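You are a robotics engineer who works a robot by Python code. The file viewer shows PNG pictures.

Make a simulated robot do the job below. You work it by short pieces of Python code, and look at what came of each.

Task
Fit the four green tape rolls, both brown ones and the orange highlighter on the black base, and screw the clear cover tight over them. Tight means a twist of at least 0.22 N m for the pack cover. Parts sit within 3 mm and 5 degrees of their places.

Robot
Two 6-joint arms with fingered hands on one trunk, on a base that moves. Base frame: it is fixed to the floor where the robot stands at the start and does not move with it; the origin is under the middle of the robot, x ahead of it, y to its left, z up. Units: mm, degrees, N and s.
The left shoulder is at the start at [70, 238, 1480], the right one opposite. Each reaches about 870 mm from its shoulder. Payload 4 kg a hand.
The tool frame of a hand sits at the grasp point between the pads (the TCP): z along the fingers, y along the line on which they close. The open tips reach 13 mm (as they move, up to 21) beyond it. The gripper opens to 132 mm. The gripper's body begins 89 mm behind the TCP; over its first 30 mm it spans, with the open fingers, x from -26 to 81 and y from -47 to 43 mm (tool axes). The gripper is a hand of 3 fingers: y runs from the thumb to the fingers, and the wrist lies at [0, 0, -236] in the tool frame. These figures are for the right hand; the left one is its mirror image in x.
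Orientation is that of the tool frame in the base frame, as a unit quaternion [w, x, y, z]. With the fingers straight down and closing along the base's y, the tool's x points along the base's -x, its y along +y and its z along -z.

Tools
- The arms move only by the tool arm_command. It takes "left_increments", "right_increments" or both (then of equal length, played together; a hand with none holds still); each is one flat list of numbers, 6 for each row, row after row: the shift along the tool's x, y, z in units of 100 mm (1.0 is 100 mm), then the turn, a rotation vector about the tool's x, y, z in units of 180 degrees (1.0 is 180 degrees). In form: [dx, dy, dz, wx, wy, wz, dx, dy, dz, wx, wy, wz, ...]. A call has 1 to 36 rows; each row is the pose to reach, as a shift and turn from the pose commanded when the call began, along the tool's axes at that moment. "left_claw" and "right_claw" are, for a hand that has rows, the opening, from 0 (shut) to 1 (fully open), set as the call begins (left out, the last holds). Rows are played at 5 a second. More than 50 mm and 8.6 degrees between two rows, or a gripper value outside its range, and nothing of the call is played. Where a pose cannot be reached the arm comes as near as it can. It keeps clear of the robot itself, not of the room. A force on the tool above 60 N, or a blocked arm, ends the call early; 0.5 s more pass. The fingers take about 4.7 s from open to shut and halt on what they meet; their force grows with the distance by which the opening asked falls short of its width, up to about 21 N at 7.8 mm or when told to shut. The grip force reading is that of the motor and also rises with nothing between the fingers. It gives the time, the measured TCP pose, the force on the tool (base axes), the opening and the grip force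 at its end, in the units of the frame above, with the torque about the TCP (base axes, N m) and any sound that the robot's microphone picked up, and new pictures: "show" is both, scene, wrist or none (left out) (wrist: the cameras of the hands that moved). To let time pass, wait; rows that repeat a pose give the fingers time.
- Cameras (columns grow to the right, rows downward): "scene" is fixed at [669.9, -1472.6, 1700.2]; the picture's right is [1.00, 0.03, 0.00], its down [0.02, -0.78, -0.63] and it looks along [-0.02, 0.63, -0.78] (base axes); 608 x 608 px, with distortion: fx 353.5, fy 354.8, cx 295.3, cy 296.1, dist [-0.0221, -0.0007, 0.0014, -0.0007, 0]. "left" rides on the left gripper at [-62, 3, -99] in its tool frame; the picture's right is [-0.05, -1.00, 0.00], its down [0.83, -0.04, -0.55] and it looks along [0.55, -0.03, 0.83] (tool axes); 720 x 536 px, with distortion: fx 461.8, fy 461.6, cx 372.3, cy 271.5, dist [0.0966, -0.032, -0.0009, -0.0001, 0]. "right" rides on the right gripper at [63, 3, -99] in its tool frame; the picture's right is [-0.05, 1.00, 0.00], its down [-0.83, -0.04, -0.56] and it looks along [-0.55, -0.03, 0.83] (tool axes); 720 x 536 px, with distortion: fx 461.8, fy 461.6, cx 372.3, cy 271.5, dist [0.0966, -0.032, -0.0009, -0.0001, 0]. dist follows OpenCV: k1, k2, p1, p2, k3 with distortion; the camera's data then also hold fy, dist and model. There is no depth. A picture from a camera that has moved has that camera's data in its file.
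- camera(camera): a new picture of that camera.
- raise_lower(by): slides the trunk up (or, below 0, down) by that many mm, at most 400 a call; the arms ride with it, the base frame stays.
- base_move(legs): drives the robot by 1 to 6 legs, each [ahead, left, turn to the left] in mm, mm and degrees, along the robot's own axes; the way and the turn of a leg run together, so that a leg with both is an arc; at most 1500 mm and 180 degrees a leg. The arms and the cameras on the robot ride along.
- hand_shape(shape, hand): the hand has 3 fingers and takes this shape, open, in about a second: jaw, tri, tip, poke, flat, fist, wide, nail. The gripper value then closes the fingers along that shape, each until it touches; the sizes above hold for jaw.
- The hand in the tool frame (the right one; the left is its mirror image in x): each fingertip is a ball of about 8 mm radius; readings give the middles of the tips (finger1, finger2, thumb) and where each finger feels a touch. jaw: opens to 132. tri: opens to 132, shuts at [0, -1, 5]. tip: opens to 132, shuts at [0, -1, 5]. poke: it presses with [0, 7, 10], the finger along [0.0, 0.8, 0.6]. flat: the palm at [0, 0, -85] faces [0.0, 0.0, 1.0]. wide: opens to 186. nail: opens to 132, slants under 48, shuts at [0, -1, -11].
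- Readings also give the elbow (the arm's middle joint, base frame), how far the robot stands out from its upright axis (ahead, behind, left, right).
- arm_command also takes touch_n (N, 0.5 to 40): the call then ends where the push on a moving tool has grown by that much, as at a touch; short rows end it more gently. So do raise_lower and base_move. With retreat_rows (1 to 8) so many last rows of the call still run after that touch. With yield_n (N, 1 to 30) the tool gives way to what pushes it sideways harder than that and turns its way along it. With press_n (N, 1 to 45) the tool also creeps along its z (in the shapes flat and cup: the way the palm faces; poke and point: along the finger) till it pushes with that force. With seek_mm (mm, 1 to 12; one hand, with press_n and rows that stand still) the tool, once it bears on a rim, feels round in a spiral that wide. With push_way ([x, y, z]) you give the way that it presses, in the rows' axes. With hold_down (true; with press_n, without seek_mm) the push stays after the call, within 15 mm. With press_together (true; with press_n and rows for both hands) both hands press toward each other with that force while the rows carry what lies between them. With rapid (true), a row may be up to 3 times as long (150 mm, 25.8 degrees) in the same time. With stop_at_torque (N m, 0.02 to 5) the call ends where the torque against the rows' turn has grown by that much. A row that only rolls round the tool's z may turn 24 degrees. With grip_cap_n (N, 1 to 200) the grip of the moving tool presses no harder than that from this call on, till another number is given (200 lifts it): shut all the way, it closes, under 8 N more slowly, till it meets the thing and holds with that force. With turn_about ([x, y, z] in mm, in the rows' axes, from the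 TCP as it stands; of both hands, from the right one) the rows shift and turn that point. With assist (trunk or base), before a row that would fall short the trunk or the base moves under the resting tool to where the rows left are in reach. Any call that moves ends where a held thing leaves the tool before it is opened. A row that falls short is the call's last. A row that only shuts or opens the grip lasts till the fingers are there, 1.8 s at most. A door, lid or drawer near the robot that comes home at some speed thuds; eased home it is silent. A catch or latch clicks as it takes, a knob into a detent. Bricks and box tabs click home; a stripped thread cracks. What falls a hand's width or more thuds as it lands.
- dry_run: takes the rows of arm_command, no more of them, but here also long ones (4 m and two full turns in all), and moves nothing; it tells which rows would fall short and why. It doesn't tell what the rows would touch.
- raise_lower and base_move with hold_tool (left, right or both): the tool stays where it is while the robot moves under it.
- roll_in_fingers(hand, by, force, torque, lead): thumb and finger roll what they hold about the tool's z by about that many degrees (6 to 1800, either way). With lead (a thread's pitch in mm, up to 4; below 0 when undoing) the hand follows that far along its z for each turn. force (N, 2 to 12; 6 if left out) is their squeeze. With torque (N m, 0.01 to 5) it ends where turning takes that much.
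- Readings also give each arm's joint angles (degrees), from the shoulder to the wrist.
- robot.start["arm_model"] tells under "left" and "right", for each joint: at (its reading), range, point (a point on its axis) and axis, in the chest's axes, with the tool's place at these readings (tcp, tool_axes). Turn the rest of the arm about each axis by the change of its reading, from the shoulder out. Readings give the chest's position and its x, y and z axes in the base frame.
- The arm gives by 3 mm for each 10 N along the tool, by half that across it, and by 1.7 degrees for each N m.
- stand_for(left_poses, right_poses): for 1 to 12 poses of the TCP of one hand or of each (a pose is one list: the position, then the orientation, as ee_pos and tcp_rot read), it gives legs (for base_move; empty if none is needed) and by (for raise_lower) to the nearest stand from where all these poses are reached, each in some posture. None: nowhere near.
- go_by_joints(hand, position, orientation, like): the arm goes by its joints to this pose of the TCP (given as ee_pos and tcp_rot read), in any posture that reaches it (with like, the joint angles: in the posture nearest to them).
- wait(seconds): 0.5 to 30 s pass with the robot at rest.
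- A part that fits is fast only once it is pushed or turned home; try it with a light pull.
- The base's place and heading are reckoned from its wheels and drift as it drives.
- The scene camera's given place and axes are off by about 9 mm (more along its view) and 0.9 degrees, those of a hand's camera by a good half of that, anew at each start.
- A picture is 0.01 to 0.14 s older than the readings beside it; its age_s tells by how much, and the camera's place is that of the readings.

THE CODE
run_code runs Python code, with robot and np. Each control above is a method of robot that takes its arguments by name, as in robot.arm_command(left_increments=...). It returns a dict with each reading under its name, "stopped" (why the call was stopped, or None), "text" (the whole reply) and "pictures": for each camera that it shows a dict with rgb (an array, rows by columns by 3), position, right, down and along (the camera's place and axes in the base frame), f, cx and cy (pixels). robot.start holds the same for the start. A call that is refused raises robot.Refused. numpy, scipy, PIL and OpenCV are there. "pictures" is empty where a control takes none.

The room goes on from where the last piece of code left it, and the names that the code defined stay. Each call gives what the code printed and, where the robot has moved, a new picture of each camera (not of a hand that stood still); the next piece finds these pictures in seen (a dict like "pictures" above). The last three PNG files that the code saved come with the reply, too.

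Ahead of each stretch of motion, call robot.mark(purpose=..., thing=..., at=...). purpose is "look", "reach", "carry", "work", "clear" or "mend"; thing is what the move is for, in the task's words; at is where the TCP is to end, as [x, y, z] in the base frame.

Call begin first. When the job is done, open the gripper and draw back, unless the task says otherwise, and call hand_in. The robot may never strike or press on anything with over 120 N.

Request:
begin()

```text
The code runs in /workdir/runs/start0.
clock: 0.0
left_ee_pos: [463.6, 395.6, 1107.7]
left_tcp_rot: [0.0, 0.0, 1.0, -0.002]
left_ft_force: [-0.4, 0.4, -0.1]
left_ft_torque: [0.03, 0.04, 0.01]
left_grip_width: 131.9
left_finger_force: 0.0
left_shape: jaw
left_fingertips: [[-11.9, 73.6, 4.9], [11.3, 74.2, 4.8], [-0.1, -74.9, 4.0]]
left_joint angles: [14.5, 34.9, 0.0, 103.5, 37.9, -115.1, 98.5]
left_elbow: [165.8, 423.0, 1232.0]
right_ee_pos: [573.2, -123.6, 1105.9]
right_tcp_rot: [0.0, -0.001, 1.0, 0.0]
right_ft_force: [0.4, 0.7, -0.1]
right_ft_torque: [0.01, -0.02, 0.01]
right_grip_width: 131.7
right_finger_force: 0.0
right_shape: jaw
right_fingertips: [[12.5, 74.0, 5.7], [-12.1, 74.1, 5.0], [0.3, -75.2, 4.5]]
right_joint angles: [34.7, -16.0, 0.0, 78.8, -14.3, -113.8, -86.6]
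right_elbow: [271.1, -150.4, 1241.8]
trunk travel left (down, up): [-925.0, 15.0]
robot x, y, heading: [2.4, 1.5, 0.3]
stands out: [613.0, 235.0, 492.0, 304.0]
chest position: [4.1, 1.7, 1479.6]
chest axes: [[1.0, 0.0, -0.0027], [0.0, 1.0, -0.0011], [0.0027, 0.0011, 1.0]]
at 0 s; pictures: scene, right, left
```

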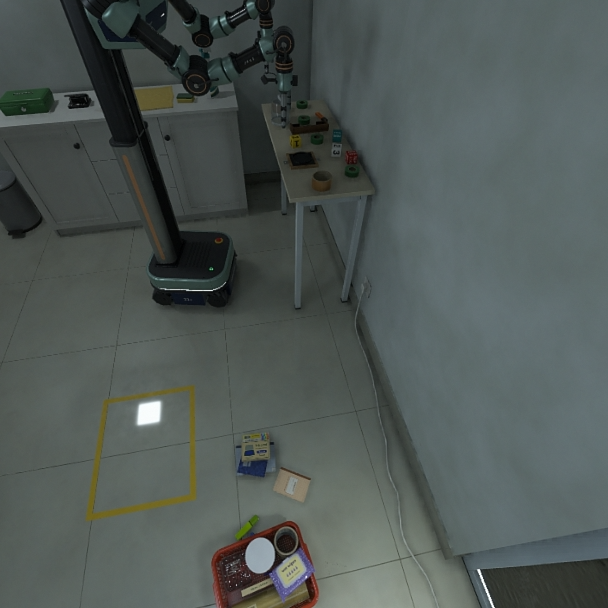

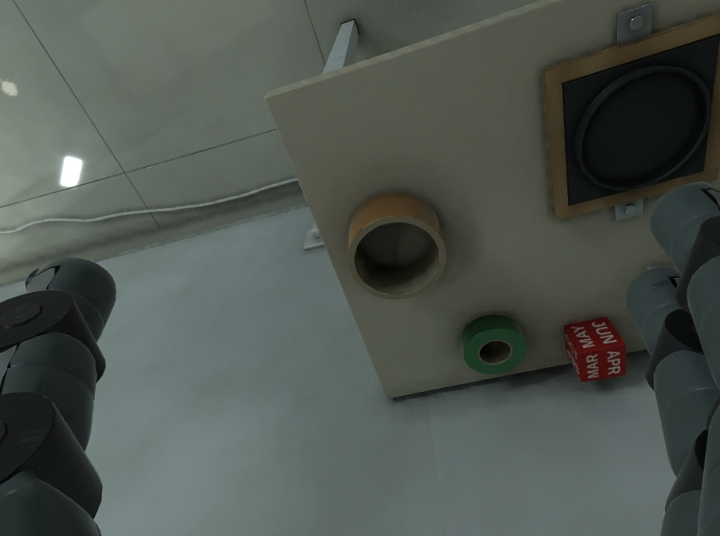

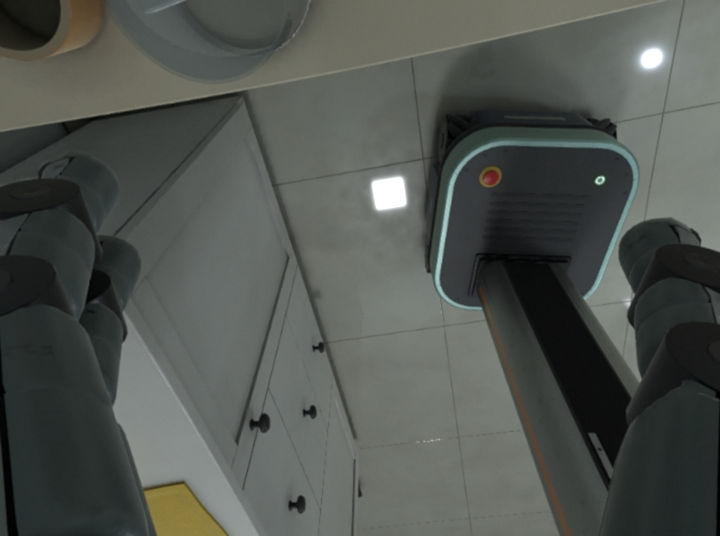

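```python
from PIL import Image
import json
print(robot.start.keys())
print(robot.start['arm_model'])
for k,v in robot.start['pictures'].items():
    print(k,{a:(b if a!='rgb' else b.shape) for a,b in v.items()})
p=robot.start['pictures']
Image.fromarray(p['scene']['rgb']).crop((250,80,390,220)).resize((1120,1120),Image.BICUBIC).save('a.png')
Image.fromarray(p['right']['rgb']).resize((1440,1072),Image.BICUBIC).save('b.png')
Image.fromarray(p['left']['rgb']).crop((0,0,360,160)).resize((1440,640),Image.BICUBIC).save('c.png')
```

```text
dict_keys(['stopped', 'text', 'clock', 'left_ee_pos', 'left_tcp_rot', 'left_ft_force', 'left_ft_torque', 'left_grip_width', 'left_finger_force', 'left_shape', 'left_fingertips', 'left_joint angles', 'left_elbow', 'right_ee_pos', 'right_tcp_rot', 'right_ft_force', 'right_ft_torque', 'right_grip_width', 'right_finger_force', 'right_shape', 'right_fingertips', 'right_joint angles', 'right_elbow', 'trunk travel left (down, up)', 'robot x, y, heading', 'stands out', 'chest position', 'chest axes', 'pictures', 'arm_model'])
{'left': {'at': [14.55, 34.89, 0.0, 103.46, 37.86, -115.1, 98.49], 'range': [[-66.0, 170.0], [-23.0, 147.0], [0.0, 0.0], [2.0, 144.0], [-164.0, 164.0], [-115.0, 115.0], [-172.0, 172.0]], 'point': [[66.0, 166.3, 0.8], [66.0, 236.1, 0.9], [86.0, 291.2, -75.4], [161.7, 419.7, -245.7], [264.6, 422.9, -223.4], [456.0, 394.2, -130.9], [456.4, 394.2, -185.9]], 'axis': [[0.0, -1.0, -0.0011], [0.9673, -0.0003, 0.2538], [0.0, 0.0, 0.0], [0.1452, -0.8197, -0.5541], [-0.8923, 0.1336, -0.4313], [-0.1478, -0.989, -0.0005], [-0.0079, 0.0007, 1.0]], 'slides': [False, False, False, False, False, False, False], 'tcp': [457.8, 394.1, -367.2], 'tool_axes': [[-1.0, 0.0002, -0.0079], [0.0002, 1.0, -0.0007], [0.0079, -0.0007, -1.0]]}, 'right': {'at':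 [34.75, -15.96, 0.0, 78.79, -14.28, -113.83, -86.62], 'range': [[-66.0, 170.0], [-23.0, 147.0], [0.0, 0.0], [2.0, 144.0], [-164.0, 164.0], [-115.0, 115.0], [-172.0, 172.0]], 'point': [[66.0, -169.4, 0.4], [66.0, -239.2, 0.4], [118.9, -212.7, -75.4], [266.9, -150.9, -235.2], [370.3, -137.4, -220.4], [565.8, -126.0, -132.9], [566.0, -126.0, -187.9]], 'axis': [[0.0, -1.0, -0.0011], [-0.8201, 0.0006, -0.5722], [0.0, 0.0, 0.0], [0.1573, -0.9612, -0.2265], [0.9114, 0.053, 0.408], [0.0587, -0.9983, -0.0013], [0.0042, 0.0016, -1.0]], 'slides': [False, False, False, False, False, False, False], 'tcp': [566.8, -125.7, -369.3], 'tool_axes': [[-1.0, 0.0003, -0.0042], [0.0003, 1.0, 0.0016], [0.0042, 0.0016, -1.0]]}}
scene {'position': array([  669.9, -1472.6,  1700.2]), 'right': array([0.9996, 0.0271, 0.    ]), 'down': array([ 0.0211, -0.7784, -0.6274]), 'along': array([-0.017 ,  0.6272, -0.7787]), 'f': 353.5, 'cx': 295.3, 'cy': 296.1, 'fy': 354.8, 'dist': array([-0.0221, -0.0007,  0.0014, -0.0007,  0.    ]), 'model': 'radial', 'age_s': 0.104, 'rgb': (608, 608, 3)}
right {'position': array([ 510.5, -119.1, 1205.3]), 'right': array([ 5.300e-02,  9.986e-01, -3.000e-04]), 'down': array([ 0.8317, -0.044 ,  0.5534]), 'along': array([ 0.5526, -0.0296, -0.8329]), 'f': 461.8, 'cx': 372.3, 'cy': 271.5, 'fy': 461.6, 'dist': array([ 0.0966, -0.032 , -0.0009, -0.0001,  0.    ]), 'model': 'radial', 'age_s': 0.113, 'rgb': (536, 720, 3)}
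left {'position': array([ 525.2,  399.9, 1207.8]), 'right': array([ 0.0517, -0.9987,  0.0022]), 'down': array([-0.8324, -0.0418,  0.5526]), 'along': array([-0.5519, -0.0304, -0.8334]), 'f': 461.8, 'cx': 372.3, 'cy': 271.5, 'fy': 461.6, 'dist': array([ 0.0966, -0.032 , -0.0009, -0.0001,  0.    ]), 'model': 'radial', 'age_s': 0.102, 'rgb': (536, 720, 3)}
at 0 s; pictures: a.png, b.png, c.png
```

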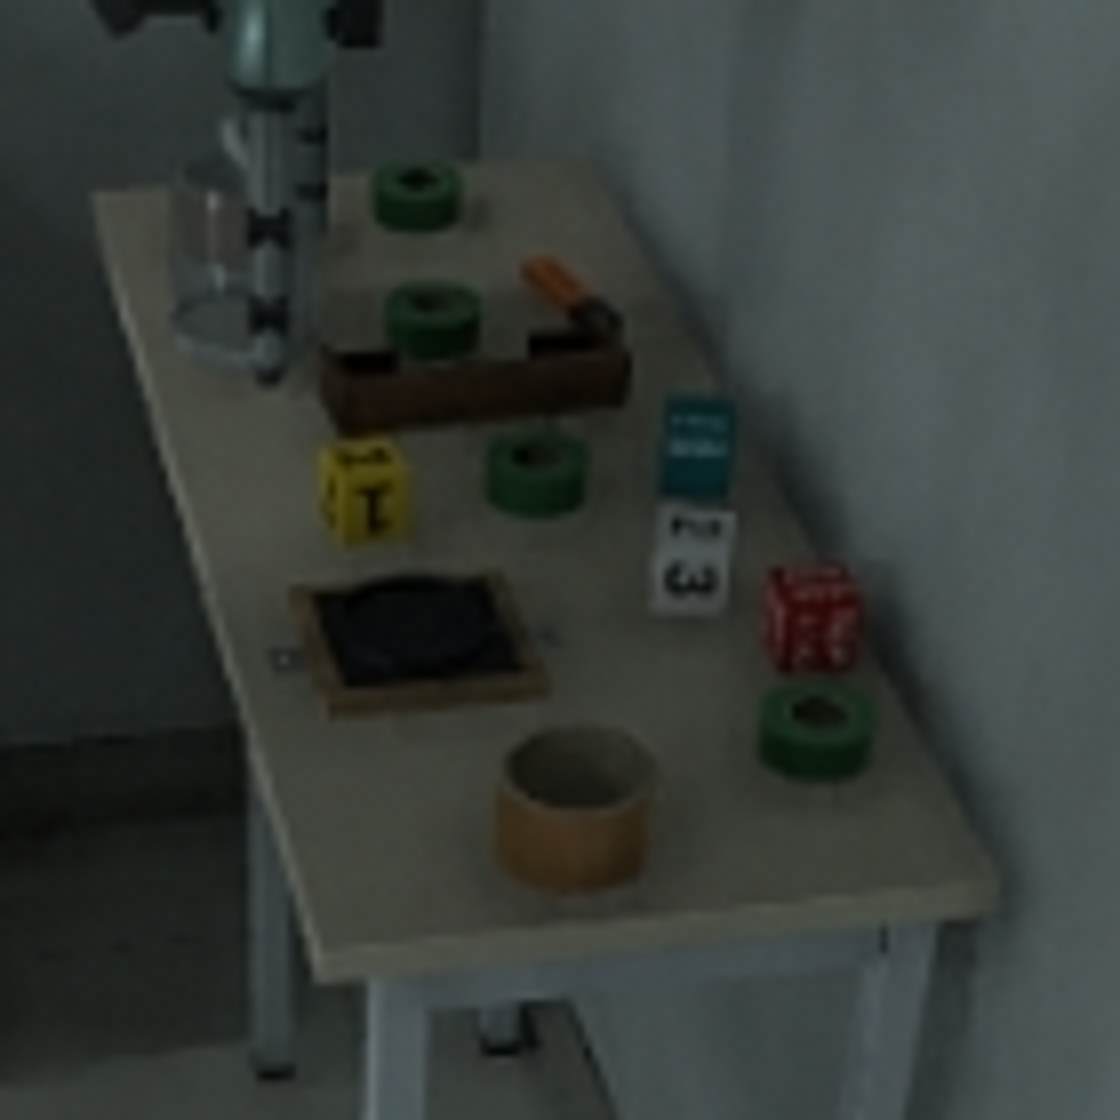

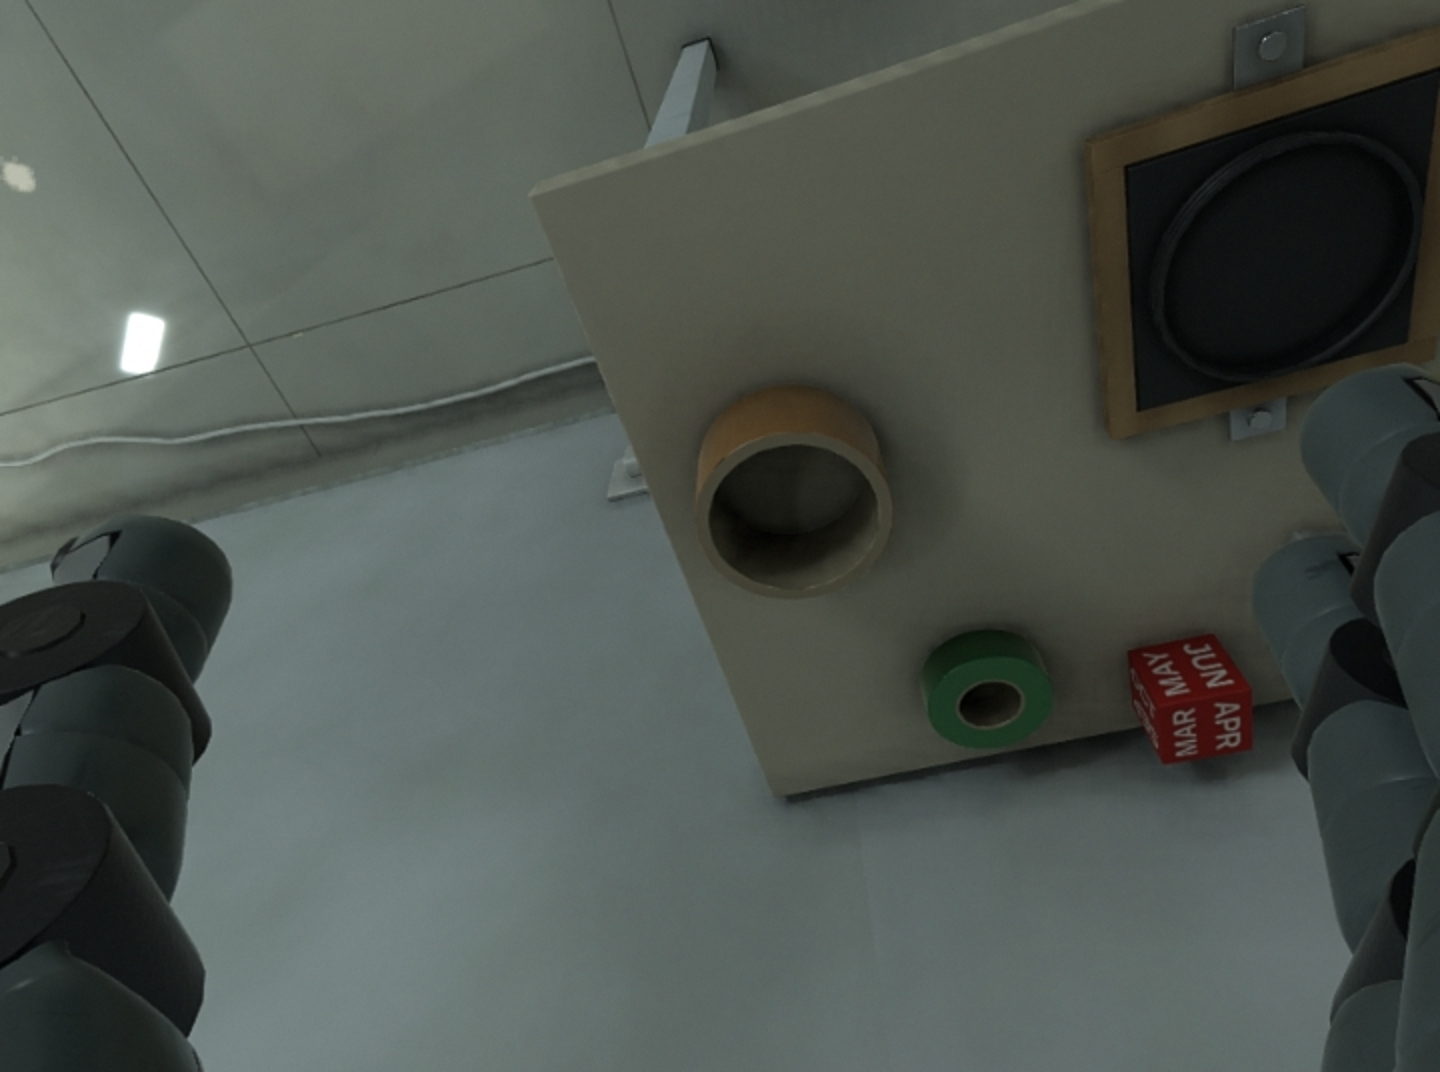

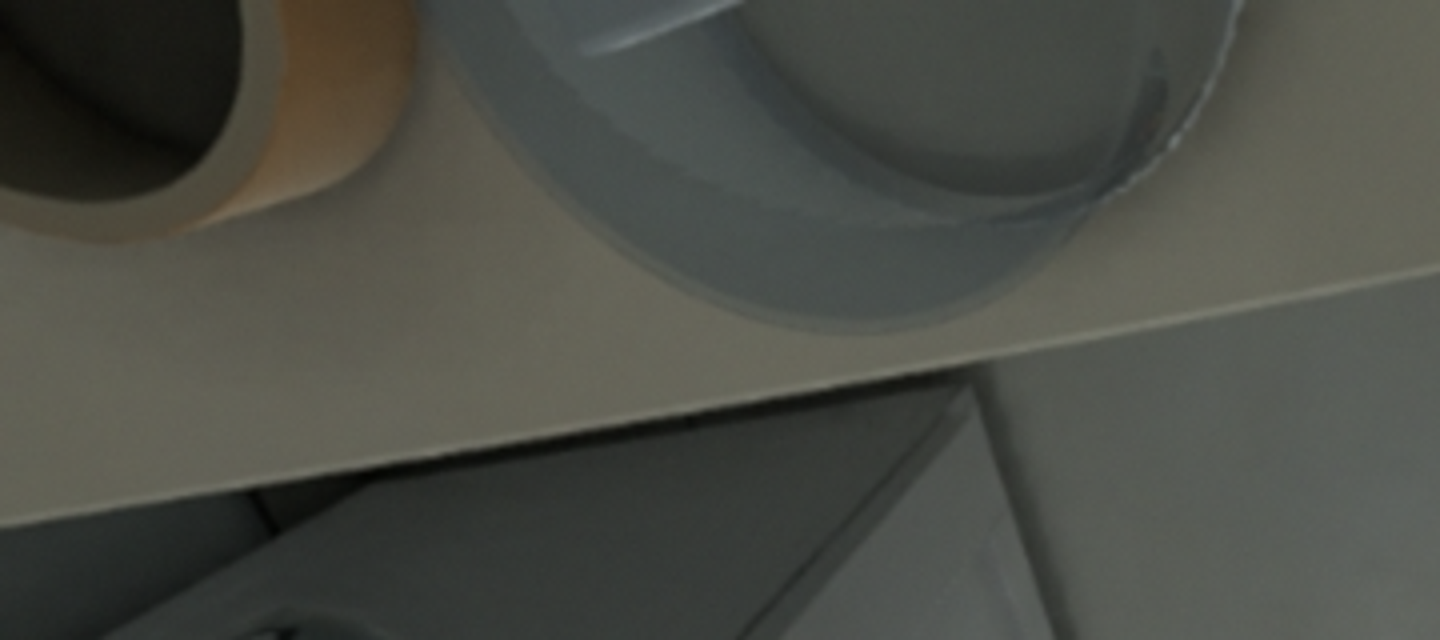

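```python
import cv2
from scipy.spatial.transform import Rotation as Rot
from scipy.optimize import least_squares
def K_(c): return np.array([[c['f'],0,c['cx']],[0,c['fy'],c['cy']],[0,0,1.]])
def Rc(c): return np.array([c['right'],c['down'],c['along']]).T
def ray(c,uv):
    uv=np.array(uv,float).reshape(-1,1,2)
    n=cv2.undistortPoints(uv,K_(c),np.array(c['dist'])).reshape(-1,2)
    d=np.c_[n,np.ones(len(n))]@Rc(c).T
    return d/np.linalg.norm(d,axis=1)[:,None]
def hit(c,uv,z):
    d=ray(c,uv); o=np.array(c['position'])
    P=o+d*((z-o[2])/d[:,2])[:,None]
    return P if len(P)>1 else P[0]
def proj(c,P):
    P=np.array(P,float).reshape(-1,3)
    q=(P-np.array(c['position']))@Rc(c)
    uv,_=cv2.projectPoints(q,np.zeros(3),np.zeros(3),K_(c),np.array(c['dist']))
    uv=uv.reshape(-1,2)
    return uv if len(uv)>1 else uv[0]
def tri(obs):
    A=np.zeros((3,3));b=np.zeros(3)
    for c,uv in obs:
        d=ray(c,uv)[0];M=np.eye(3)-np.outer(d,d);A+=M;b+=M@np.array(c['position'])
    P=np.linalg.solve(A,b)
    return P,[np.round(proj(c,P)-np.array(uv),1) for c,uv in obs]
S0,R0,L0=p['scene'],p['right'],p['left']
sc=lambda x,y:(250+x/8-0.5,80+y/8-0.5)
rr=lambda x,y:(x/2-0.25,y/2-0.25)
np.set_printoptions(precision=1,suppress=True,linewidth=150)
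for n,a,b in [('corner near',sc(317,948),rr(531,196)),('corner far',sc(998,880),rr(783,795)),('brown top',sc(578,768),rr(794,515)),('green top',sc(817,712),rr(990,703)),('frame1',sc(330,697),rr(1092,145)),('frame2',sc(549,676),rr(1115,437)),('bolt',sc(287,658),rr(1272,44)),('bolt2',sc(546,634),rr(1260,416))]:
    print(n,tri([(S0,a),(R0,b)]))
```

```text
corner near (array([ 606.2, -213.7,  795.6]), [array([-0.8,  0.2]), array([1.4, 4.5])])
corner far (array([ 984.6, -120.7,  785.9]), [array([ 0.5, -0.6]), array([-1. , -2.5])])
brown top (array([ 744.7, -107.3,  836.4]), [array([-0.7,  0.5]), array([1.3, 3.8])])
green top (array([889.1,   1.1, 810.1]), [array([ 0.1, -0.1]), array([-0.3, -0.7])])
frame1 (array([601.9,  17. , 801.5]), [array([-1.4,  0.5]), array([1. , 9.2])])
frame2 (array([733.2,  51.3, 796.7]), [array([-0.7,  0.5]), array([1.3, 3.7])])
bolt (array([573.8,  84. , 787. ]), [array([-1.3,  0.4]), array([0.1, 9.6])])
bolt2 (array([733.7, 125.3, 781.1]), [array([-0.5,  0.5]), array([1.2, 3.1])])
at 0 s; pictures: none, as the robot has not moved
```

```python
ZT=788
for n,a,h in [('g1',(817,712),24),('g2',(537,455),24),('g3',(432,303),24),('g4',(416,180),24),('brown1',(578,768),48),('base',(420,622),15),('yellow',(364,458),42),('white',(697,525),42),('teal',(700,417),42),('red',(812,582),42),('hl a',(537,265),12),('hl b',(606,325),12),('tray a',(330,375),35),('tray b',(630,350),35),('cover',(240,330),3),('c3',(93,195),0),('c4',(590,155),0),('c1',(317,948),0),('c2',(998,880),0)]:
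    print(n,hit(S0,sc(*a),ZT+h))
print(hit(L0,[(0,130),(360,66),(660,0)],ZT))
a=Image.fromarray(p['scene']['rgb']).crop((262,90,342,150)).resize((1280,960),Image.LANCZOS)
a=np.clip(np.array(a).astype(float)*1.9,0,255).astype(np.uint8); Image.fromarray(a).save('a.png')
a=Image.fromarray(p['scene']['rgb']).crop((0,0,400,330)).resize((1200,990),Image.LANCZOS)
a=np.clip(np.array(a).astype(float)*1.5,0,255).astype(np.uint8); Image.fromarray(a).save('b.png')
a=Image.fromarray(p['right']['rgb']).crop((520,0,720,240)).resize((1000,1200),Image.LANCZOS)
a=np.clip(np.array(a).astype(float)*2.8,0,255).astype(np.uint8); Image.fromarray(a).save('c.png')
```

```text
g1 [888.   -3.2 812. ]
g2 [731.4 291.  812. ]
g3 [661.8 502.3 812. ]
g4 [647.8 700.1 812. ]
brown1 [ 747.9 -102.6  836. ]
base [659.5 102.7 803. ]
yellow [622.  248.2 830. ]
white [826.2 171.8 830. ]
teal [834.8 308.2 830. ]
red [891.2 107.4 830. ]
hl a [735.6 590.6 800. ]
hl b [782.1 499.4 800. ]
tray a [596.3 372.2 823. ]
tray b [794.1 413.5 823. ]
cover [528.9 504.  791. ]
c3 [406.6 726.2 788. ]
c4 [779.2 807.8 788. ]
c1 [ 609.1 -201.6  788. ]
c2 [ 981.  -128.4  788. ]
[[378.  715.  788. ]
 [451.2 405.4 788. ]
 [504.7 179.5 788. ]]
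at 0 s; pictures: a.png, b.png, c.png
```

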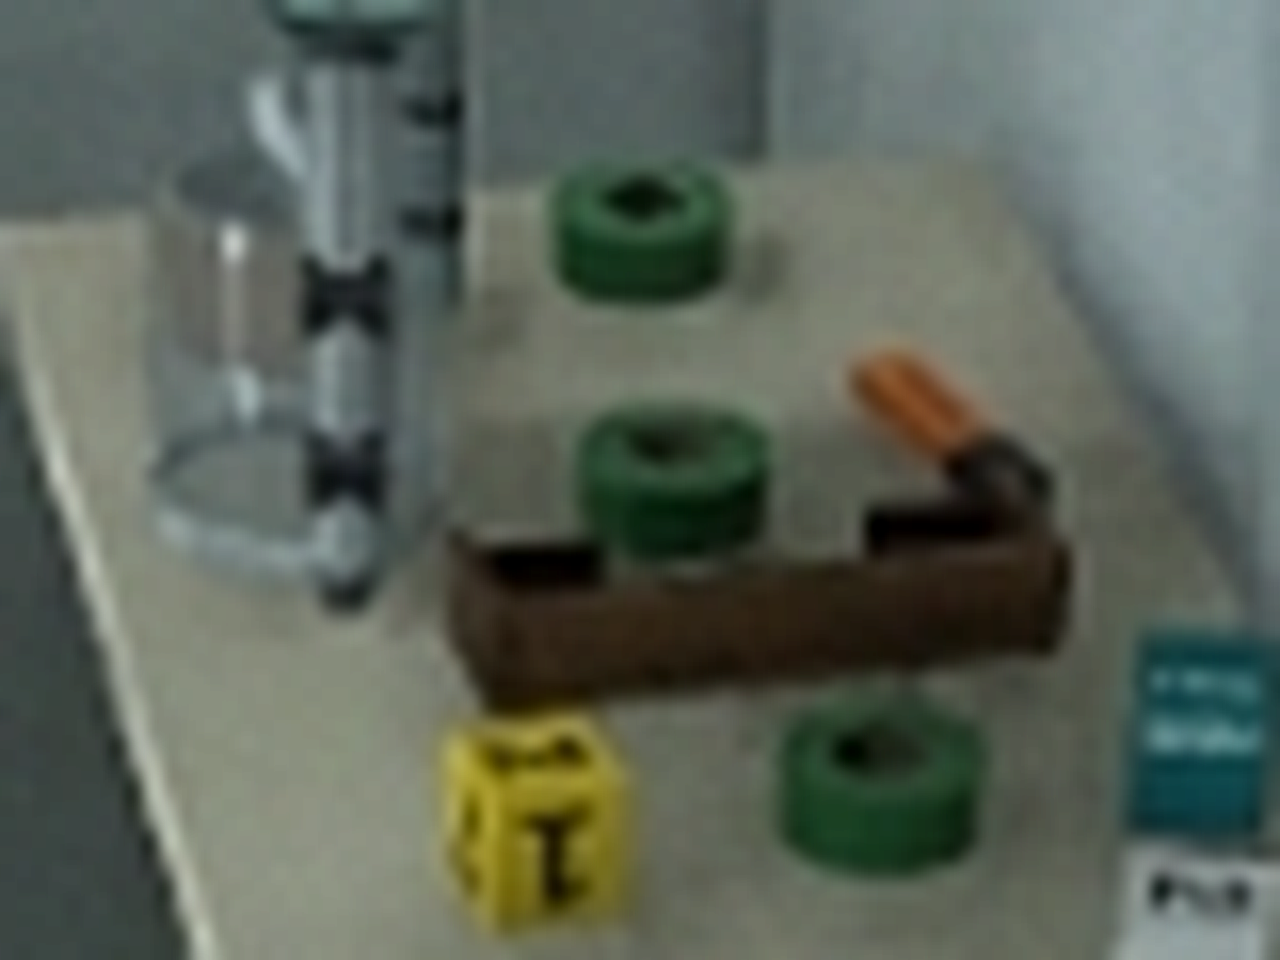

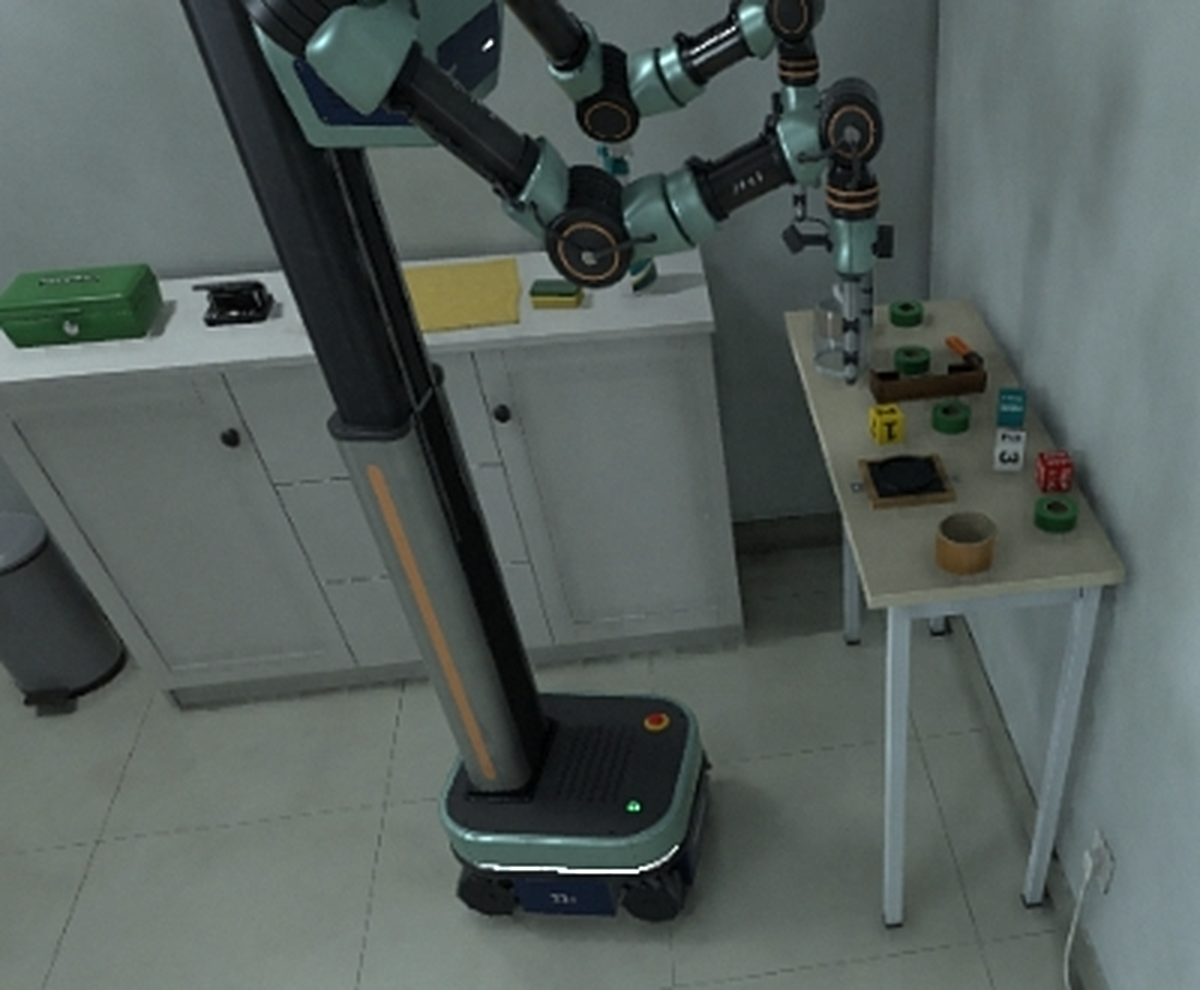

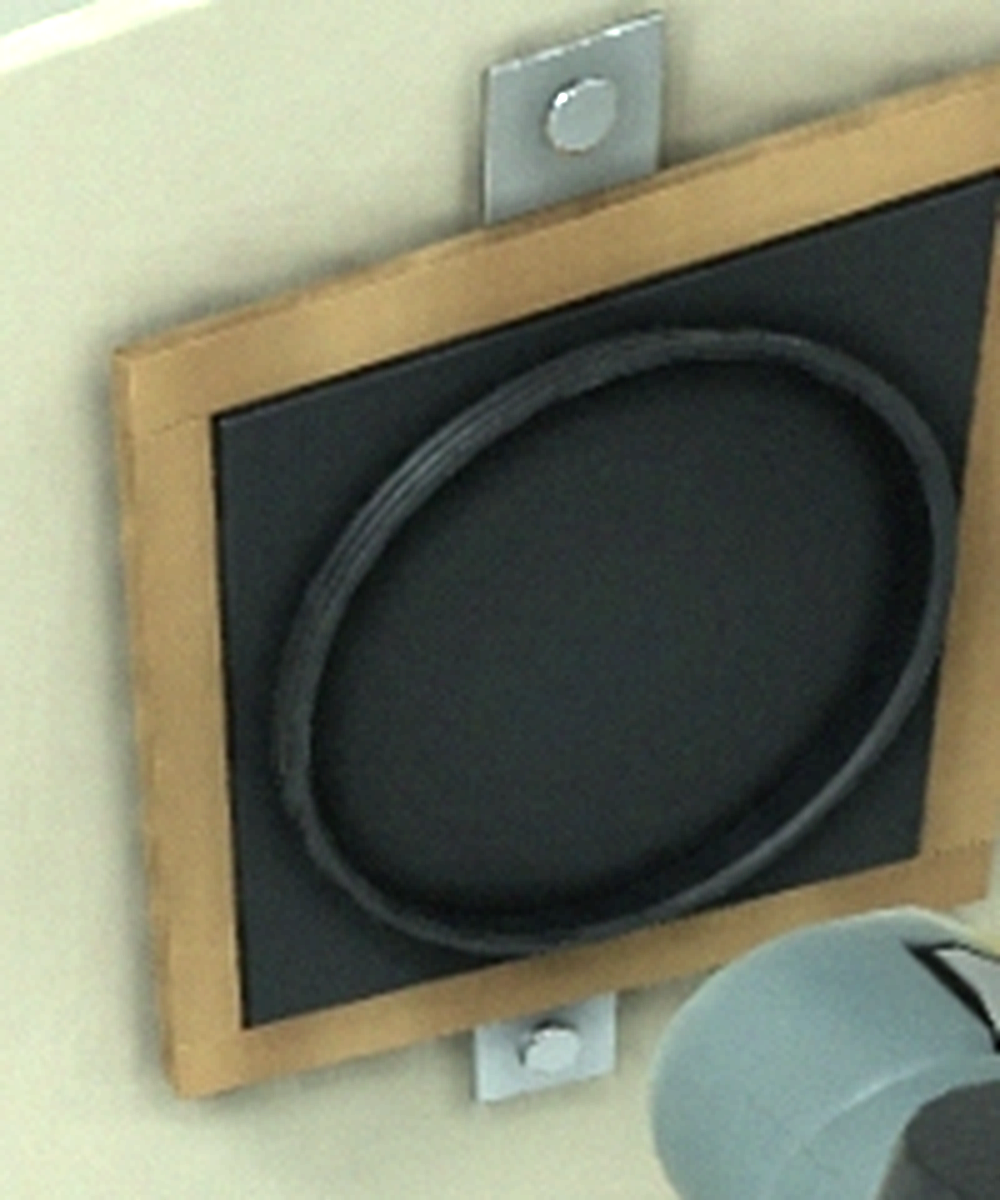

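```python
AM=robot.start['arm_model']
def fk(h,q,full=False):
    m=AM[h];R=np.eye(3);t=np.zeros(3);pts=[]
    for i in range(7):
        a=np.array(m['axis'][i]);pt=np.array(m['point'][i]);pts.append(R@pt+t)
        if np.linalg.norm(a)<.5: continue
        Ri=cv2.Rodrigues(a/np.linalg.norm(a)*np.radians(q[i]-m['at'][i]))[0]
        t=t+R@(pt-Ri@pt);R=R@Ri
    P=R@np.array(m['tcp'])+t;T=R@np.array(m['tool_axes']).T
    return (P,T,pts) if full else (P,T)
IDX=[0,1,3,4,5,6]
def ik(h,P,R,chest,q0=None):
    # chest=(x,y,z,heading)
    C=Rot.from_euler('z',chest[3],degrees=True).as_matrix()
    Pc=C.T@(np.array(P)-np.array(chest[:3]));Rcx=C.T@R
    m=AM[h];lo=np.array([m['range'][i][0] for i in IDX]);hi=np.array([m['range'][i][1] for i in IDX])
    q0=np.array(m['at'] if q0 is None else q0,float)
    def f(x):
        q=np.zeros(7);q[IDX]=x;a,b=fk(h,q)
        return np.r_[a-Pc,200*cv2.Rodrigues(b@Rcx.T)[0].ravel()]
    s=least_squares(f,np.clip(q0[IDX],lo+1,hi-1),bounds=(lo,hi),max_nfev=40)
    q=np.zeros(7);q[IDX]=s.x
    return q,np.linalg.norm(s.fun),min((s.x-lo).min(),(hi-s.x).min())
RD=np.array([[-1,0,0],[0,1,0],[0,0,-1.]])
def Rdown(yaw): return Rot.from_euler('z',yaw,degrees=True).as_matrix()@RD
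# floor things
s3=lambda x,y:(x/3,y/3)
print('cabinet',hit(S0,[s3(175,707),s3(742,643)],0),hit(S0,[s3(712,325),s3(0,380)],880))
print('legs',hit(S0,[s3(893,925),s3(1032,903),s3(852,643),s3(940,633)],0))
print('base',hit(L0,[(455,150),(630,160),(440,290),(535,130)],250))
def stand(u,v,z,hd=13.5):
    a=np.radians(13.5);return (u*np.cos(a)-v*np.sin(a),u*np.sin(a)+v*np.cos(a),z,hd)
T={'right':[('g1',(888,0,805)),('b1',(746,-105,820)),('g2',(725,291,805)),('base',(655,98,812)),('basehi',(655,98,950))],
   'left':[('g2',(725,291,805)),('g3',(655,502,805)),('g4',(635,700,805)),('hl',(755,545,800)),('cov',(515,500,900)),('b2',(530,620,820)),('base',(655,98,812)),('basehi',(655,98,950))]}
for st in [stand(260,80,1330),stand(290,60,1330),stand(280,100,1330,5),stand(280,60,1330,20)]:
    print(np.array(st))
    for h in T:
        for n,P in T[h]:
            q,e,mg=ik(h,P,Rdown(st[3]),st);print('  ',h,n,q,round(e,1),round(mg,1))
```

```text
cabinet [[-1099.3   413.1     0. ]
 [  246.7   682.6     0. ]] [[ 312.5  447.3  880. ]
 [-862.4  241.8  880. ]]
legs [[ 649.5 -196.8   -0. ]
 [ 931.4 -133.3    0. ]
 [ 525.5  689.8    0. ]
 [ 748.6  736.4    0. ]]
base [[ 205.8  207.1  250. ]
 [ 197.6 -159.5  250. ]
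 [-157.   189.5  250. ]
 [ 253.    51.7  250. ]]
[ 234.1  138.5 1330.    13.5]
   right g1 [ 39.7   4.9   0.   44.    3.7 -84.  -93.5] 0.0 27.9
   right b1 [  5.4  20.8   0.   93.7  20.9 -99.  -88.7] 0.0 16.0
   right g2 [ 38.2 -23.    0.   37.4 -10.4 -82.9 -72.8] 41.4 0.0
   right base [ -2.5 -20.7   0.  101.5 -21.  -98.4 -94.1] 0.0 2.3
   right basehi [   1.3  -23.     0.   120.2  -21.5 -115.  -100.7] 32.5 0.0
   left g2 [ 23.9 -23.    0.   62.9 -19.1 -89.7 100.2] 9.2 0.0
   left g3 [ 14.8   2.8   0.   82.6   2.7 -97.6  89.7] 0.0 17.4
   left g4 [ 25.1  25.3   0.   59.9  22.9 -87.7  77.6] 0.0 27.3
   left hl [ 39.2   3.8   0.   44.    3.  -83.4  87.3] 0.0 26.8
   left cov [  -6.6   17.7    0.   123.7   19.9 -115.   100.9] 2.7 0.0
   left b2 [ -2.8  32.1   0.   98.1  32.3 -94.2  94.3] 0.0 20.8
   left base [ 52.1 -23.    0.    2.   11.8 -70.3 104.9] 129.2 0.0
   left basehi [  31.1  -23.     0.    65.6   13.5 -114.1  109. ] 165.7 0.0
[ 268.   126.  1330.    13.5]
   right g1 [ 31.2   3.2   0.   58.3   2.6 -89.7 -91.7] 0.0 25.3
   right b1 [  -0.3   19.6    0.   100.9   19.9 -100.2  -86.3] 0.0 14.8
   right g2 [ 35.5 -23.    0.   39.9  -6.9 -84.9 -73.9] 62.5 0.0
   right base [ -6.9 -23.    0.  105.  -20.8 -98.3 -95.6] 12.1 0.0
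   right basehi [  -4.1  -23.     0.   125.   -16.4 -115.  -100.3] 48.8 0.0
   left g2 [ 16.3 -23.    0.   74.2 -20.  -92.9  96.2] 10.2 0.0
   left g3 [  9.3   6.3   0.   89.5   6.4 -99.   90. ] 0.0 16.0
   left g4 [ 19.   29.7   0.   66.1  28.  -88.1  78.4] 0.0 26.9
   left hl [ 31.3   6.4   0.   56.9   5.5 -88.5  86.5] 0.0 26.5
   left cov [ -12.6   27.5    0.   127.9   29.  -111.1  107.7] 0.0 3.9
   left b2 [ -9.6  39.6   0.  101.5  39.  -89.5  97.3] 0.0 25.5
   left base [ 18.3 -23.    0.   59.5   4.5 -93.1 100. ] 134.8 0.0
   left basehi [  18.2  -23.     0.    83.4   12.8 -115.   104.3] 167.8 0.0
[ 248.9  162.6 1330.     5. ]
   right g1 [ 46.3  -2.    0.   32.5  -1.5 -78.9 -88.2] 0.0 21.0
   right b1 [  11.    11.5    0.    89.2   11.4 -100.4  -90.2] 0.0 14.6
   right g2 [ 56.  -23.    0.    2.    1.8 -66.8 -70.7] 71.8 0.0
   right base [ -0.9 -23.    0.   98.2 -20.4 -98.2 -92.8] 14.7 0.0
   right basehi [   2.3  -23.     0.   117.3  -16.  -115.   -97.2] 50.4 0.0
   left g2 [ 14.5 -21.2   0.   78.2 -20.5 -93.6  94.3] 0.0 1.8
   left g3 [  3.9  11.9   0.   95.2  12.1 -99.1  91.1] 0.0 15.9
   left g4 [  6.5  38.8   0.   76.5  38.7 -86.1  81.6] 0.0 28.9
   left hl [ 24.3  12.2   0.   66.4  11.2 -91.4  85.1] 0.0 23.6
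   left cov [ -20.5   36.6    0.   132.7   35.4 -104.8  114.8] 0.0 10.2
   left b2 [-22.4  50.9   0.  108.1  47.  -79.7 104.2] 0.0 35.3
   left base [ 22.3 -23.    0.   56.3   1.4 -92.5 101.4] 116.2 0.0
   left basehi [  23.5  -23.     0.    78.6    9.2 -115.   104.8] 147.5 0.0
[ 258.3  123.7 1330.    20. ]
   right g1 [ 26.7  11.    0.   64.1   9.8 -91.4 -94.8] 0.0 23.6
   right b1 [ -6.8  31.2   0.  103.6  31.  -95.  -83. ] 0.0 20.0
   right g2 [ 25.7 -23.    0.   58.7 -14.6 -89.8 -78.4] 32.1 0.0
   right base [ -9.  -18.8   0.  109.1 -18.9 -99.2 -96.1] 0.0 4.2
   right basehi [  -5.9  -23.     0.   128.7  -22.2 -115.  -104.3] 30.6 0.0
   left g2 [ 26.1 -23.    0.   58.  -14.2 -89.6 101.8] 33.1 0.0
   left g3 [ 16.3  -2.4   0.   80.6  -2.2 -97.1  90.4] 0.0 17.9
   left g4 [ 30.3  19.6   0.   54.9  16.9 -87.1  78.9] 0.0 27.9
   left hl [ 42.1  -1.    0.   39.   -0.7 -81.3  90.8] 0.0 22.0
   left cov [  -5.1   11.3    0.   122.6   13.3 -115.    97.1] 8.3 0.0
   left b2 [  2.3  25.3   0.   95.4  25.5 -97.4  92.3] 0.0 17.6
   left base [ 49.5 -23.    0.    2.   15.7 -70.4 102.5] 152.3 0.0
   left basehi [  25.3  -23.     0.    70.9   17.4 -115.   108.7] 191.2 0.0
at 0 s; pictures: none, as the robot has not moved
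```

```python
import time,itertools
TL=[('g1',(888,0,803)),('b1',(746,-107,822)),('b1hi',(746,-107,900)),('g2',(722,288,803)),('g3',(648,500,803)),('g4',(630,695,803)),('hl',(745,545,795)),('cov',(512,500,890)),('b2',(530,620,820)),('base',(655,98,812)),('basehi',(655,98,930))]
t0=time.time();res=[]
for u,v,hd,z in itertools.product([260,300,340],[-60,-20,20],[-15,-25,-35],[1340,1380]):
    st=stand(u,v,z,hd);o=[]
    for n,P in TL:
        q,e,mg=ik('left',P,Rdown(-166.5),st,[10,10,0,80,10,-90,-50]);o.append(mg if e<0.5 else -e)
    res.append((min(o),u,v,hd,z,np.array(o)))
res.sort(key=lambda r:-r[0])
print([n for n,_ in TL])
for r in res[:14]: print(round(r[0],1),r[1:5],r[5])
print(time.time()-t0)
```

```text
['g1', 'b1', 'b1hi', 'g2', 'g3', 'g4', 'hl', 'cov', 'b2', 'base', 'basehi']
-55.0 (260, 20, -15, 1380) [-31.5 -29.7 -49.1  25.3  38.1  40.2  44.1 -55.  -17.7   2.6 -16.3]
-70.6 (260, -20, -15, 1380) [-15.2 -24.9 -44.5  27.5  33.9  42.4  46.8 -70.6 -16.9   7.7   0. ]
-75.1 (300, 20, -15, 1380) [-13.9 -51.5 -75.1  24.8  28.9  24.8  46.9 -59.4 -31.7 -10.3 -35.9]
-76.8 (300, -20, -15, 1380) [ 10.7 -47.5 -67.4  27.4  23.4  29.6  50.5 -76.8 -31.6   2.  -19.5]
-78.7 (260, 20, -15, 1340) [-17.5 -39.3 -60.   18.7  30.9  25.   41.2 -78.7 -49.   -0.7 -25.6]
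-82.6 (260, -60, -15, 1380) [  8.8 -16.2 -35.   30.7  30.2  18.1  49.  -82.6 -11.7  13.9   1.9]
-83.8 (300, 20, -15, 1340) [  7.7 -62.7 -83.8  18.1  18.3  -3.4  46.3 -80.2 -63.  -20.3 -45.4]
-87.6 (260, 20, -25, 1380) [ -5.5   1.7  -9.1  31.8  11.7  16.8  42.3 -87.6 -45.   13.2   2. ]
-89.7 (340, -20, -15, 1380) [  7.5 -69.5 -89.7  27.7  13.4  14.4  40.5 -83.2 -45.5 -12.5 -37.8]
-91.5 (300, -60, -15, 1380) [ 13.2 -38.3 -57.3  31.3  18.3  39.2  51.2 -91.5 -26.3   8.4  -2.1]
-91.7 (300, 20, -25, 1380) [ 16.8 -14.5 -33.3  31.8   1.7   2.6  30.  -91.7 -58.6   6.8  -5.6]
-96.0 (260, -20, -15, 1340) [ -1.1 -35.7 -52.3  21.5  22.7  31.3  44.5 -96.  -46.8   5.4 -11.3]
-96.9 (340, 20, -25, 1380) [ 13.6 -38.  -57.2  31.9  -7.7 -11.9  18.5 -96.9 -71.3  -1.5 -26.6]
-98.3 (340, 20, -15, 1380) [  5.6 -73.7 -98.3  24.8  20.2  10.   43.3 -64.7 -45.  -29.  -54.9]
8.476658344268799
at 0 s; pictures: none, as the robot has not moved
```

```python
st=stand(260,20,1380,-25)
for n,P in TL:
    print(n,ik('left',P,Rdown(-166.5),st,[10,10,0,80,10,-90,-50]))
t0=time.time();res=[]
for u,v,hd in itertools.product([170,200,230,260],[-90,-50,-10,30,70],[-15,-22,-30]):
    o=[];zz=[]
    for n,P in TL:
        b=(-999,0)
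        for z in [1260,1320,1380,1440]:
            q,e,mg=ik('left',P,Rdown(-166.5),stand(u,v,z,hd),[10,10,0,80,10,-90,-50]);b=max(b,(mg if e<0.5 else -e,z))
        o.append(b[0]);zz.append(b[1])
    res.append((min(o),u,v,hd,np.array(o),zz))
res.sort(key=lambda r:-r[0])
print([n for n,_ in TL])
for r in res[:14]: print(round(r[0],1),r[1:4],r[4],r[5])
print(time.time()-t0)
```

```text
g1 (array([ 52.3,  -3.4,   0. ,  10.8,  -2.3, -62.2, -47.8]), np.float64(5.5115973511897565), np.float64(8.755306605900085))
b1 (array([ 27.7, -21.3,   0. ,  51.9, -18.9, -81.9, -38.4]), np.float64(4.653376871042651e-13), np.float64(1.7118561521669236))
b1hi (array([ 27.1, -23. ,   0. ,  66.7, -18.7, -96.5, -42.4]), np.float64(9.055696481286715), np.float64(3.552713678800501e-15))
g2 (array([-13.4,  29.5,   0. ,  97.4,  28.9, -83.2, -47.8]), np.float64(3.384451621651396e-12), np.float64(31.76584252802057))
g3 (array([-54.3,  71.6,   0. ,  93.7,  67. , -37.2, -45.7]), np.float64(3.410605131648481e-13), np.float64(11.739126669245955))
g4 (array([ -49.2,   66.6,    0. ,   55.1,  110. ,  -39.8, -106.7]), np.float64(1.8474111129762605e-13), np.float64(16.762353537046593))
hl (array([-23.7,  58.1,   0. ,  68.3,  68.8, -56.6, -73.6]), np.float64(7.541131686492462e-13), np.float64(42.30786033603705))
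cov (array([-66. ,  73.7,   0. , 118.6,  38. , -59.1,  -9.1]), np.float64(87.58074156453276), np.float64(1.4210854715202004e-14))
b2 (array([-66. ,  68.8,   0. ,  73.8, 109.4, -30.2, -95.1]), np.float64(44.95652588396193), np.float64(1.4210854715202004e-14))
base (array([ -9.4,  -9.8,   0. , 101.9,  -9.6, -92.5, -53.5]), np.float64(1.2261456173953425e-11), np.float64(13.237350328727517))
basehi (array([  -6.5,  -15. ,    0. ,  120.4,  -16.1, -113. ,  -59.6]), np.float64(2.3437142008433856e-13), np.float64(2.0292671701190272))
['g1', 'b1', 'b1hi', 'g2', 'g3', 'g4', 'hl', 'cov', 'b2', 'base', 'basehi']
-12.0 (200, -10, -15) [-12.   -1.    0.6  39.1  51.7  42.3  37.6  -8.7  33.1  15.   11.6] [1260, 1380, 1440, 1440, 1440, 1320, 1320, 1440, 1440, 1440, 1440]
-13.1 (170, -50, -15) [-13.1   5.4   4.8  42.1  48.   25.2  32.4  -6.5  42.1  21.7  11.8] [1260, 1380, 1440, 1440, 1320, 1260, 1260, 1440, 1440, 1440, 1440]
-13.2 (170, -90, -15) [  8.8   8.8   6.8  43.4  50.3 -13.2  34.8  -9.1  33.5  26.6  11.6] [1260, 1440, 1440, 1440, 1380, 1260, 1260, 1440, 1380, 1440, 1440]
-14.2 (230, 70, -22) [-11.8  -4.1  -8.   37.   44.4  39.5  46.3 -14.2  12.1  10.7   5.6] [1260, 1320, 1440, 1440, 1440, 1440, 1380, 1440, 1440, 1440, 1440]
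-16.7 (200, -50, -15) [ 17.7   2.7   1.9  40.3  54.3  42.1  39.8 -16.7  36.8  19.6  11.4] [1260, 1380, 1440, 1440, 1440, 1260, 1320, 1440, 1440, 1440, 1440]
-16.9 (230, -10, -15) [ 13.   -8.8 -14.2  37.7  51.7  37.7  45.1 -16.9  24.7  12.4   7.5] [1260, 1380, 1440, 1440, 1440, 1320, 1380, 1440, 1440, 1440, 1440]
-19.2 (260, 70, -22) [ 12.7  -9.9 -10.6  36.   38.5  39.3  53.1 -19.2   6.5   7.5   0.5] [1260, 1380, 1440, 1440, 1440, 1440, 1440, 1440, 1440, 1440, 1440]
-20.3 (200, -90, -15) [ 20.7   7.    3.9  42.1  48.    8.8  36.3 -20.3  35.6  24.7  11.1] [1260, 1440, 1440, 1440, 1380, 1260, 1260, 1440, 1440, 1440, 1440]
-22.2 (230, 30, -15) [-13.4 -21.9 -22.2  34.8  50.   48.6  42.6  -4.   24.2   8.3   2.1] [1260, 1380, 1440, 1440, 1440, 1380, 1380, 1440, 1440, 1440, 1440]
-22.9 (200, 30, -22) [ -9.    3.    4.5  39.3  48.2  37.5  47.1 -22.9  18.2  17.4  12.2] [1260, 1320, 1440, 1440, 1440, 1380, 1380, 1440, 1440, 1440, 1440]
-23.9 (170, 30, -22) [-23.9   5.9   5.4  40.9  54.3  42.2  40.5 -15.6  26.   20.   12.5] [1260, 1320, 1380, 1440, 1440, 1320, 1320, 1440, 1440, 1440, 1440]
-24.6 (170, -10, -22) [ -8.8   9.1   8.6  42.1  54.4  26.2  42.6 -24.6  28.6  24.3  11.6] [1260, 1380, 1440, 1440, 1440, 1320, 1320, 1440, 1440, 1440, 1440]
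-25.7 (200, 70, -22) [-25.7   0.3   1.8  38.4  50.8  42.3  45.1  -9.   18.6  13.7  10. ] [1260, 1260, 1380, 1440, 1440, 1380, 1380, 1440, 1440, 1440, 1440]
-26.3 (230, -50, -15) [ 16.4   2.8  -6.4  39.3  50.8  38.4  41.9 -26.3  27.6  17.1  11.7] [1320, 1440, 1440, 1440, 1440, 1320, 1320, 1440, 1440, 1440, 1440]
42.167537450790405
at 0 s; pictures: none, as the robot has not moved
```

```python
TL2=TL+[('covup',(520,480,925)),('covbase',(655,98,1030))]
t0=time.time()
for u,v,hd in [(200,-60,-15),(210,-50,-18),(220,-30,-20),(190,-70,-14),(230,-60,-18),(230,0,-22)]:
    o=[]
    for n,P in TL2:
        ok=[]
        for z in range(1220,1500,30):
            q,e,mg=ik('left',P,Rdown(-166.5),stand(u,v,z,hd),[10,10,0,80,10,-90,-50])
            if e<.5 and mg>1 and q[3]>15: ok.append(z)
        o.append(f"{n}:{ok[0]}-{ok[-1]}" if ok else f"{n}:--")
    print((u,v,hd),' '.join(o))
print(time.time()-t0)
# cover and brown 2 from left picture
lc=lambda x,y:(x/4-.375,y/4-.375)
def fitc(P):
    P=np.array(P)[:,:2];A=np.c_[2*P,np.ones(len(P))];s=np.linalg.lstsq(A,(P**2).sum(1),rcond=None)[0];r=np.sqrt(s[2]+s[0]**2+s[1]**2)
    return s[:2],round(r,1),round(np.std(np.linalg.norm(P-s[:2],axis=1)-r),2)
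print('b2 top',fitc(hit(L0,[lc(*a) for a in [(0,222),(60,238),(120,243),(200,225),(255,170),(282,90),(280,0)]],836)))
print('cover inner foot',fitc(hit(L0,[lc(*a) for a in [(745,20),(790,90),(860,150),(940,188),(1020,198),(1090,180)]],788)))
print('b1 top',fitc(hit(R0,[rr(*a) for a in [(697,515),(794,432),(892,515),(794,598),(725,456),(864,574)]],836)))
print('b1 top in',fitc(hit(R0,[rr(*a) for a in [(709,517),(794,445),(879,517),(794,589)]],836)))
print('g1 top',fitc(hit(R0,[rr(*a) for a in [(927,703),(990,657),(1054,703),(990,748)]],812)),fitc(hit(R0,[rr(*a) for a in [(960,704),(990,682),(1021,703),(990,725)]],812)))
```

```text
(200, -60, -15) g1:1220-1280 b1:1340-1430 b1hi:1430-1490 g2:1220-1490 g3:1310-1490 g4:1250-1310 hl:1220-1370 cov:1490-1490 b2:1370-1490 base:1280-1490 basehi:1400-1490 covup:-- covbase:1490-1490
(210, -50, -18) g1:1220-1310 b1:1310-1430 b1hi:1400-1490 g2:1220-1490 g3:1340-1490 g4:1280-1310 hl:1220-1400 cov:1490-1490 b2:1400-1490 base:1280-1490 basehi:1400-1490 covup:-- covbase:1490-1490
(220, -30, -20) g1:1220-1310 b1:1340-1430 b1hi:1400-1490 g2:1220-1490 g3:1340-1490 g4:1310-1370 hl:1250-1400 cov:1490-1490 b2:1400-1490 base:1280-1490 basehi:1400-1490 covup:-- covbase:1490-1490
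(190, -70, -14) g1:1220-1250 b1:1340-1430 b1hi:1400-1490 g2:1220-1490 g3:1280-1490 g4:1220-1250 hl:1220-1340 cov:1460-1490 b2:1370-1460 base:1280-1490 basehi:1400-1490 covup:1490-1490 covbase:1490-1490
(230, -60, -18) g1:1220-1340 b1:1370-1460 b1hi:1430-1490 g2:1220-1490 g3:1340-1490 g4:1280-1340 hl:1250-1400 cov:1490-1490 b2:1400-1490 base:1280-1490 basehi:1400-1490 covup:-- covbase:1490-1490
(230, 0, -22) g1:1220-1310 b1:1340-1430 b1hi:1430-1490 g2:1220-1490 g3:1370-1490 g4:1340-1400 hl:1280-1430 cov:-- b2:1430-1490 base:1280-1490 basehi:1400-1490 covup:-- covbase:1490-1490
12.349491596221924
b2 top (array([491.4, 644.7]), np.float64(45.1), np.float64(0.17))
cover inner foot (array([505.4, 497.3]), np.float64(47.5), np.float64(0.22))
b1 top (array([ 743.4, -108.3]), np.float64(46.3), np.float64(0.48))
b1 top in (array([ 743.8, -108.6]), np.float64(40.0), np.float64(0.01))
g1 top (array([889.1,   1. ]), np.float64(35.6), np.float64(0.18)) (array([888.9,   1.2]), np.float64(17.0), np.float64(0.2))
at 0 s; pictures: none, as the robot has not moved
```

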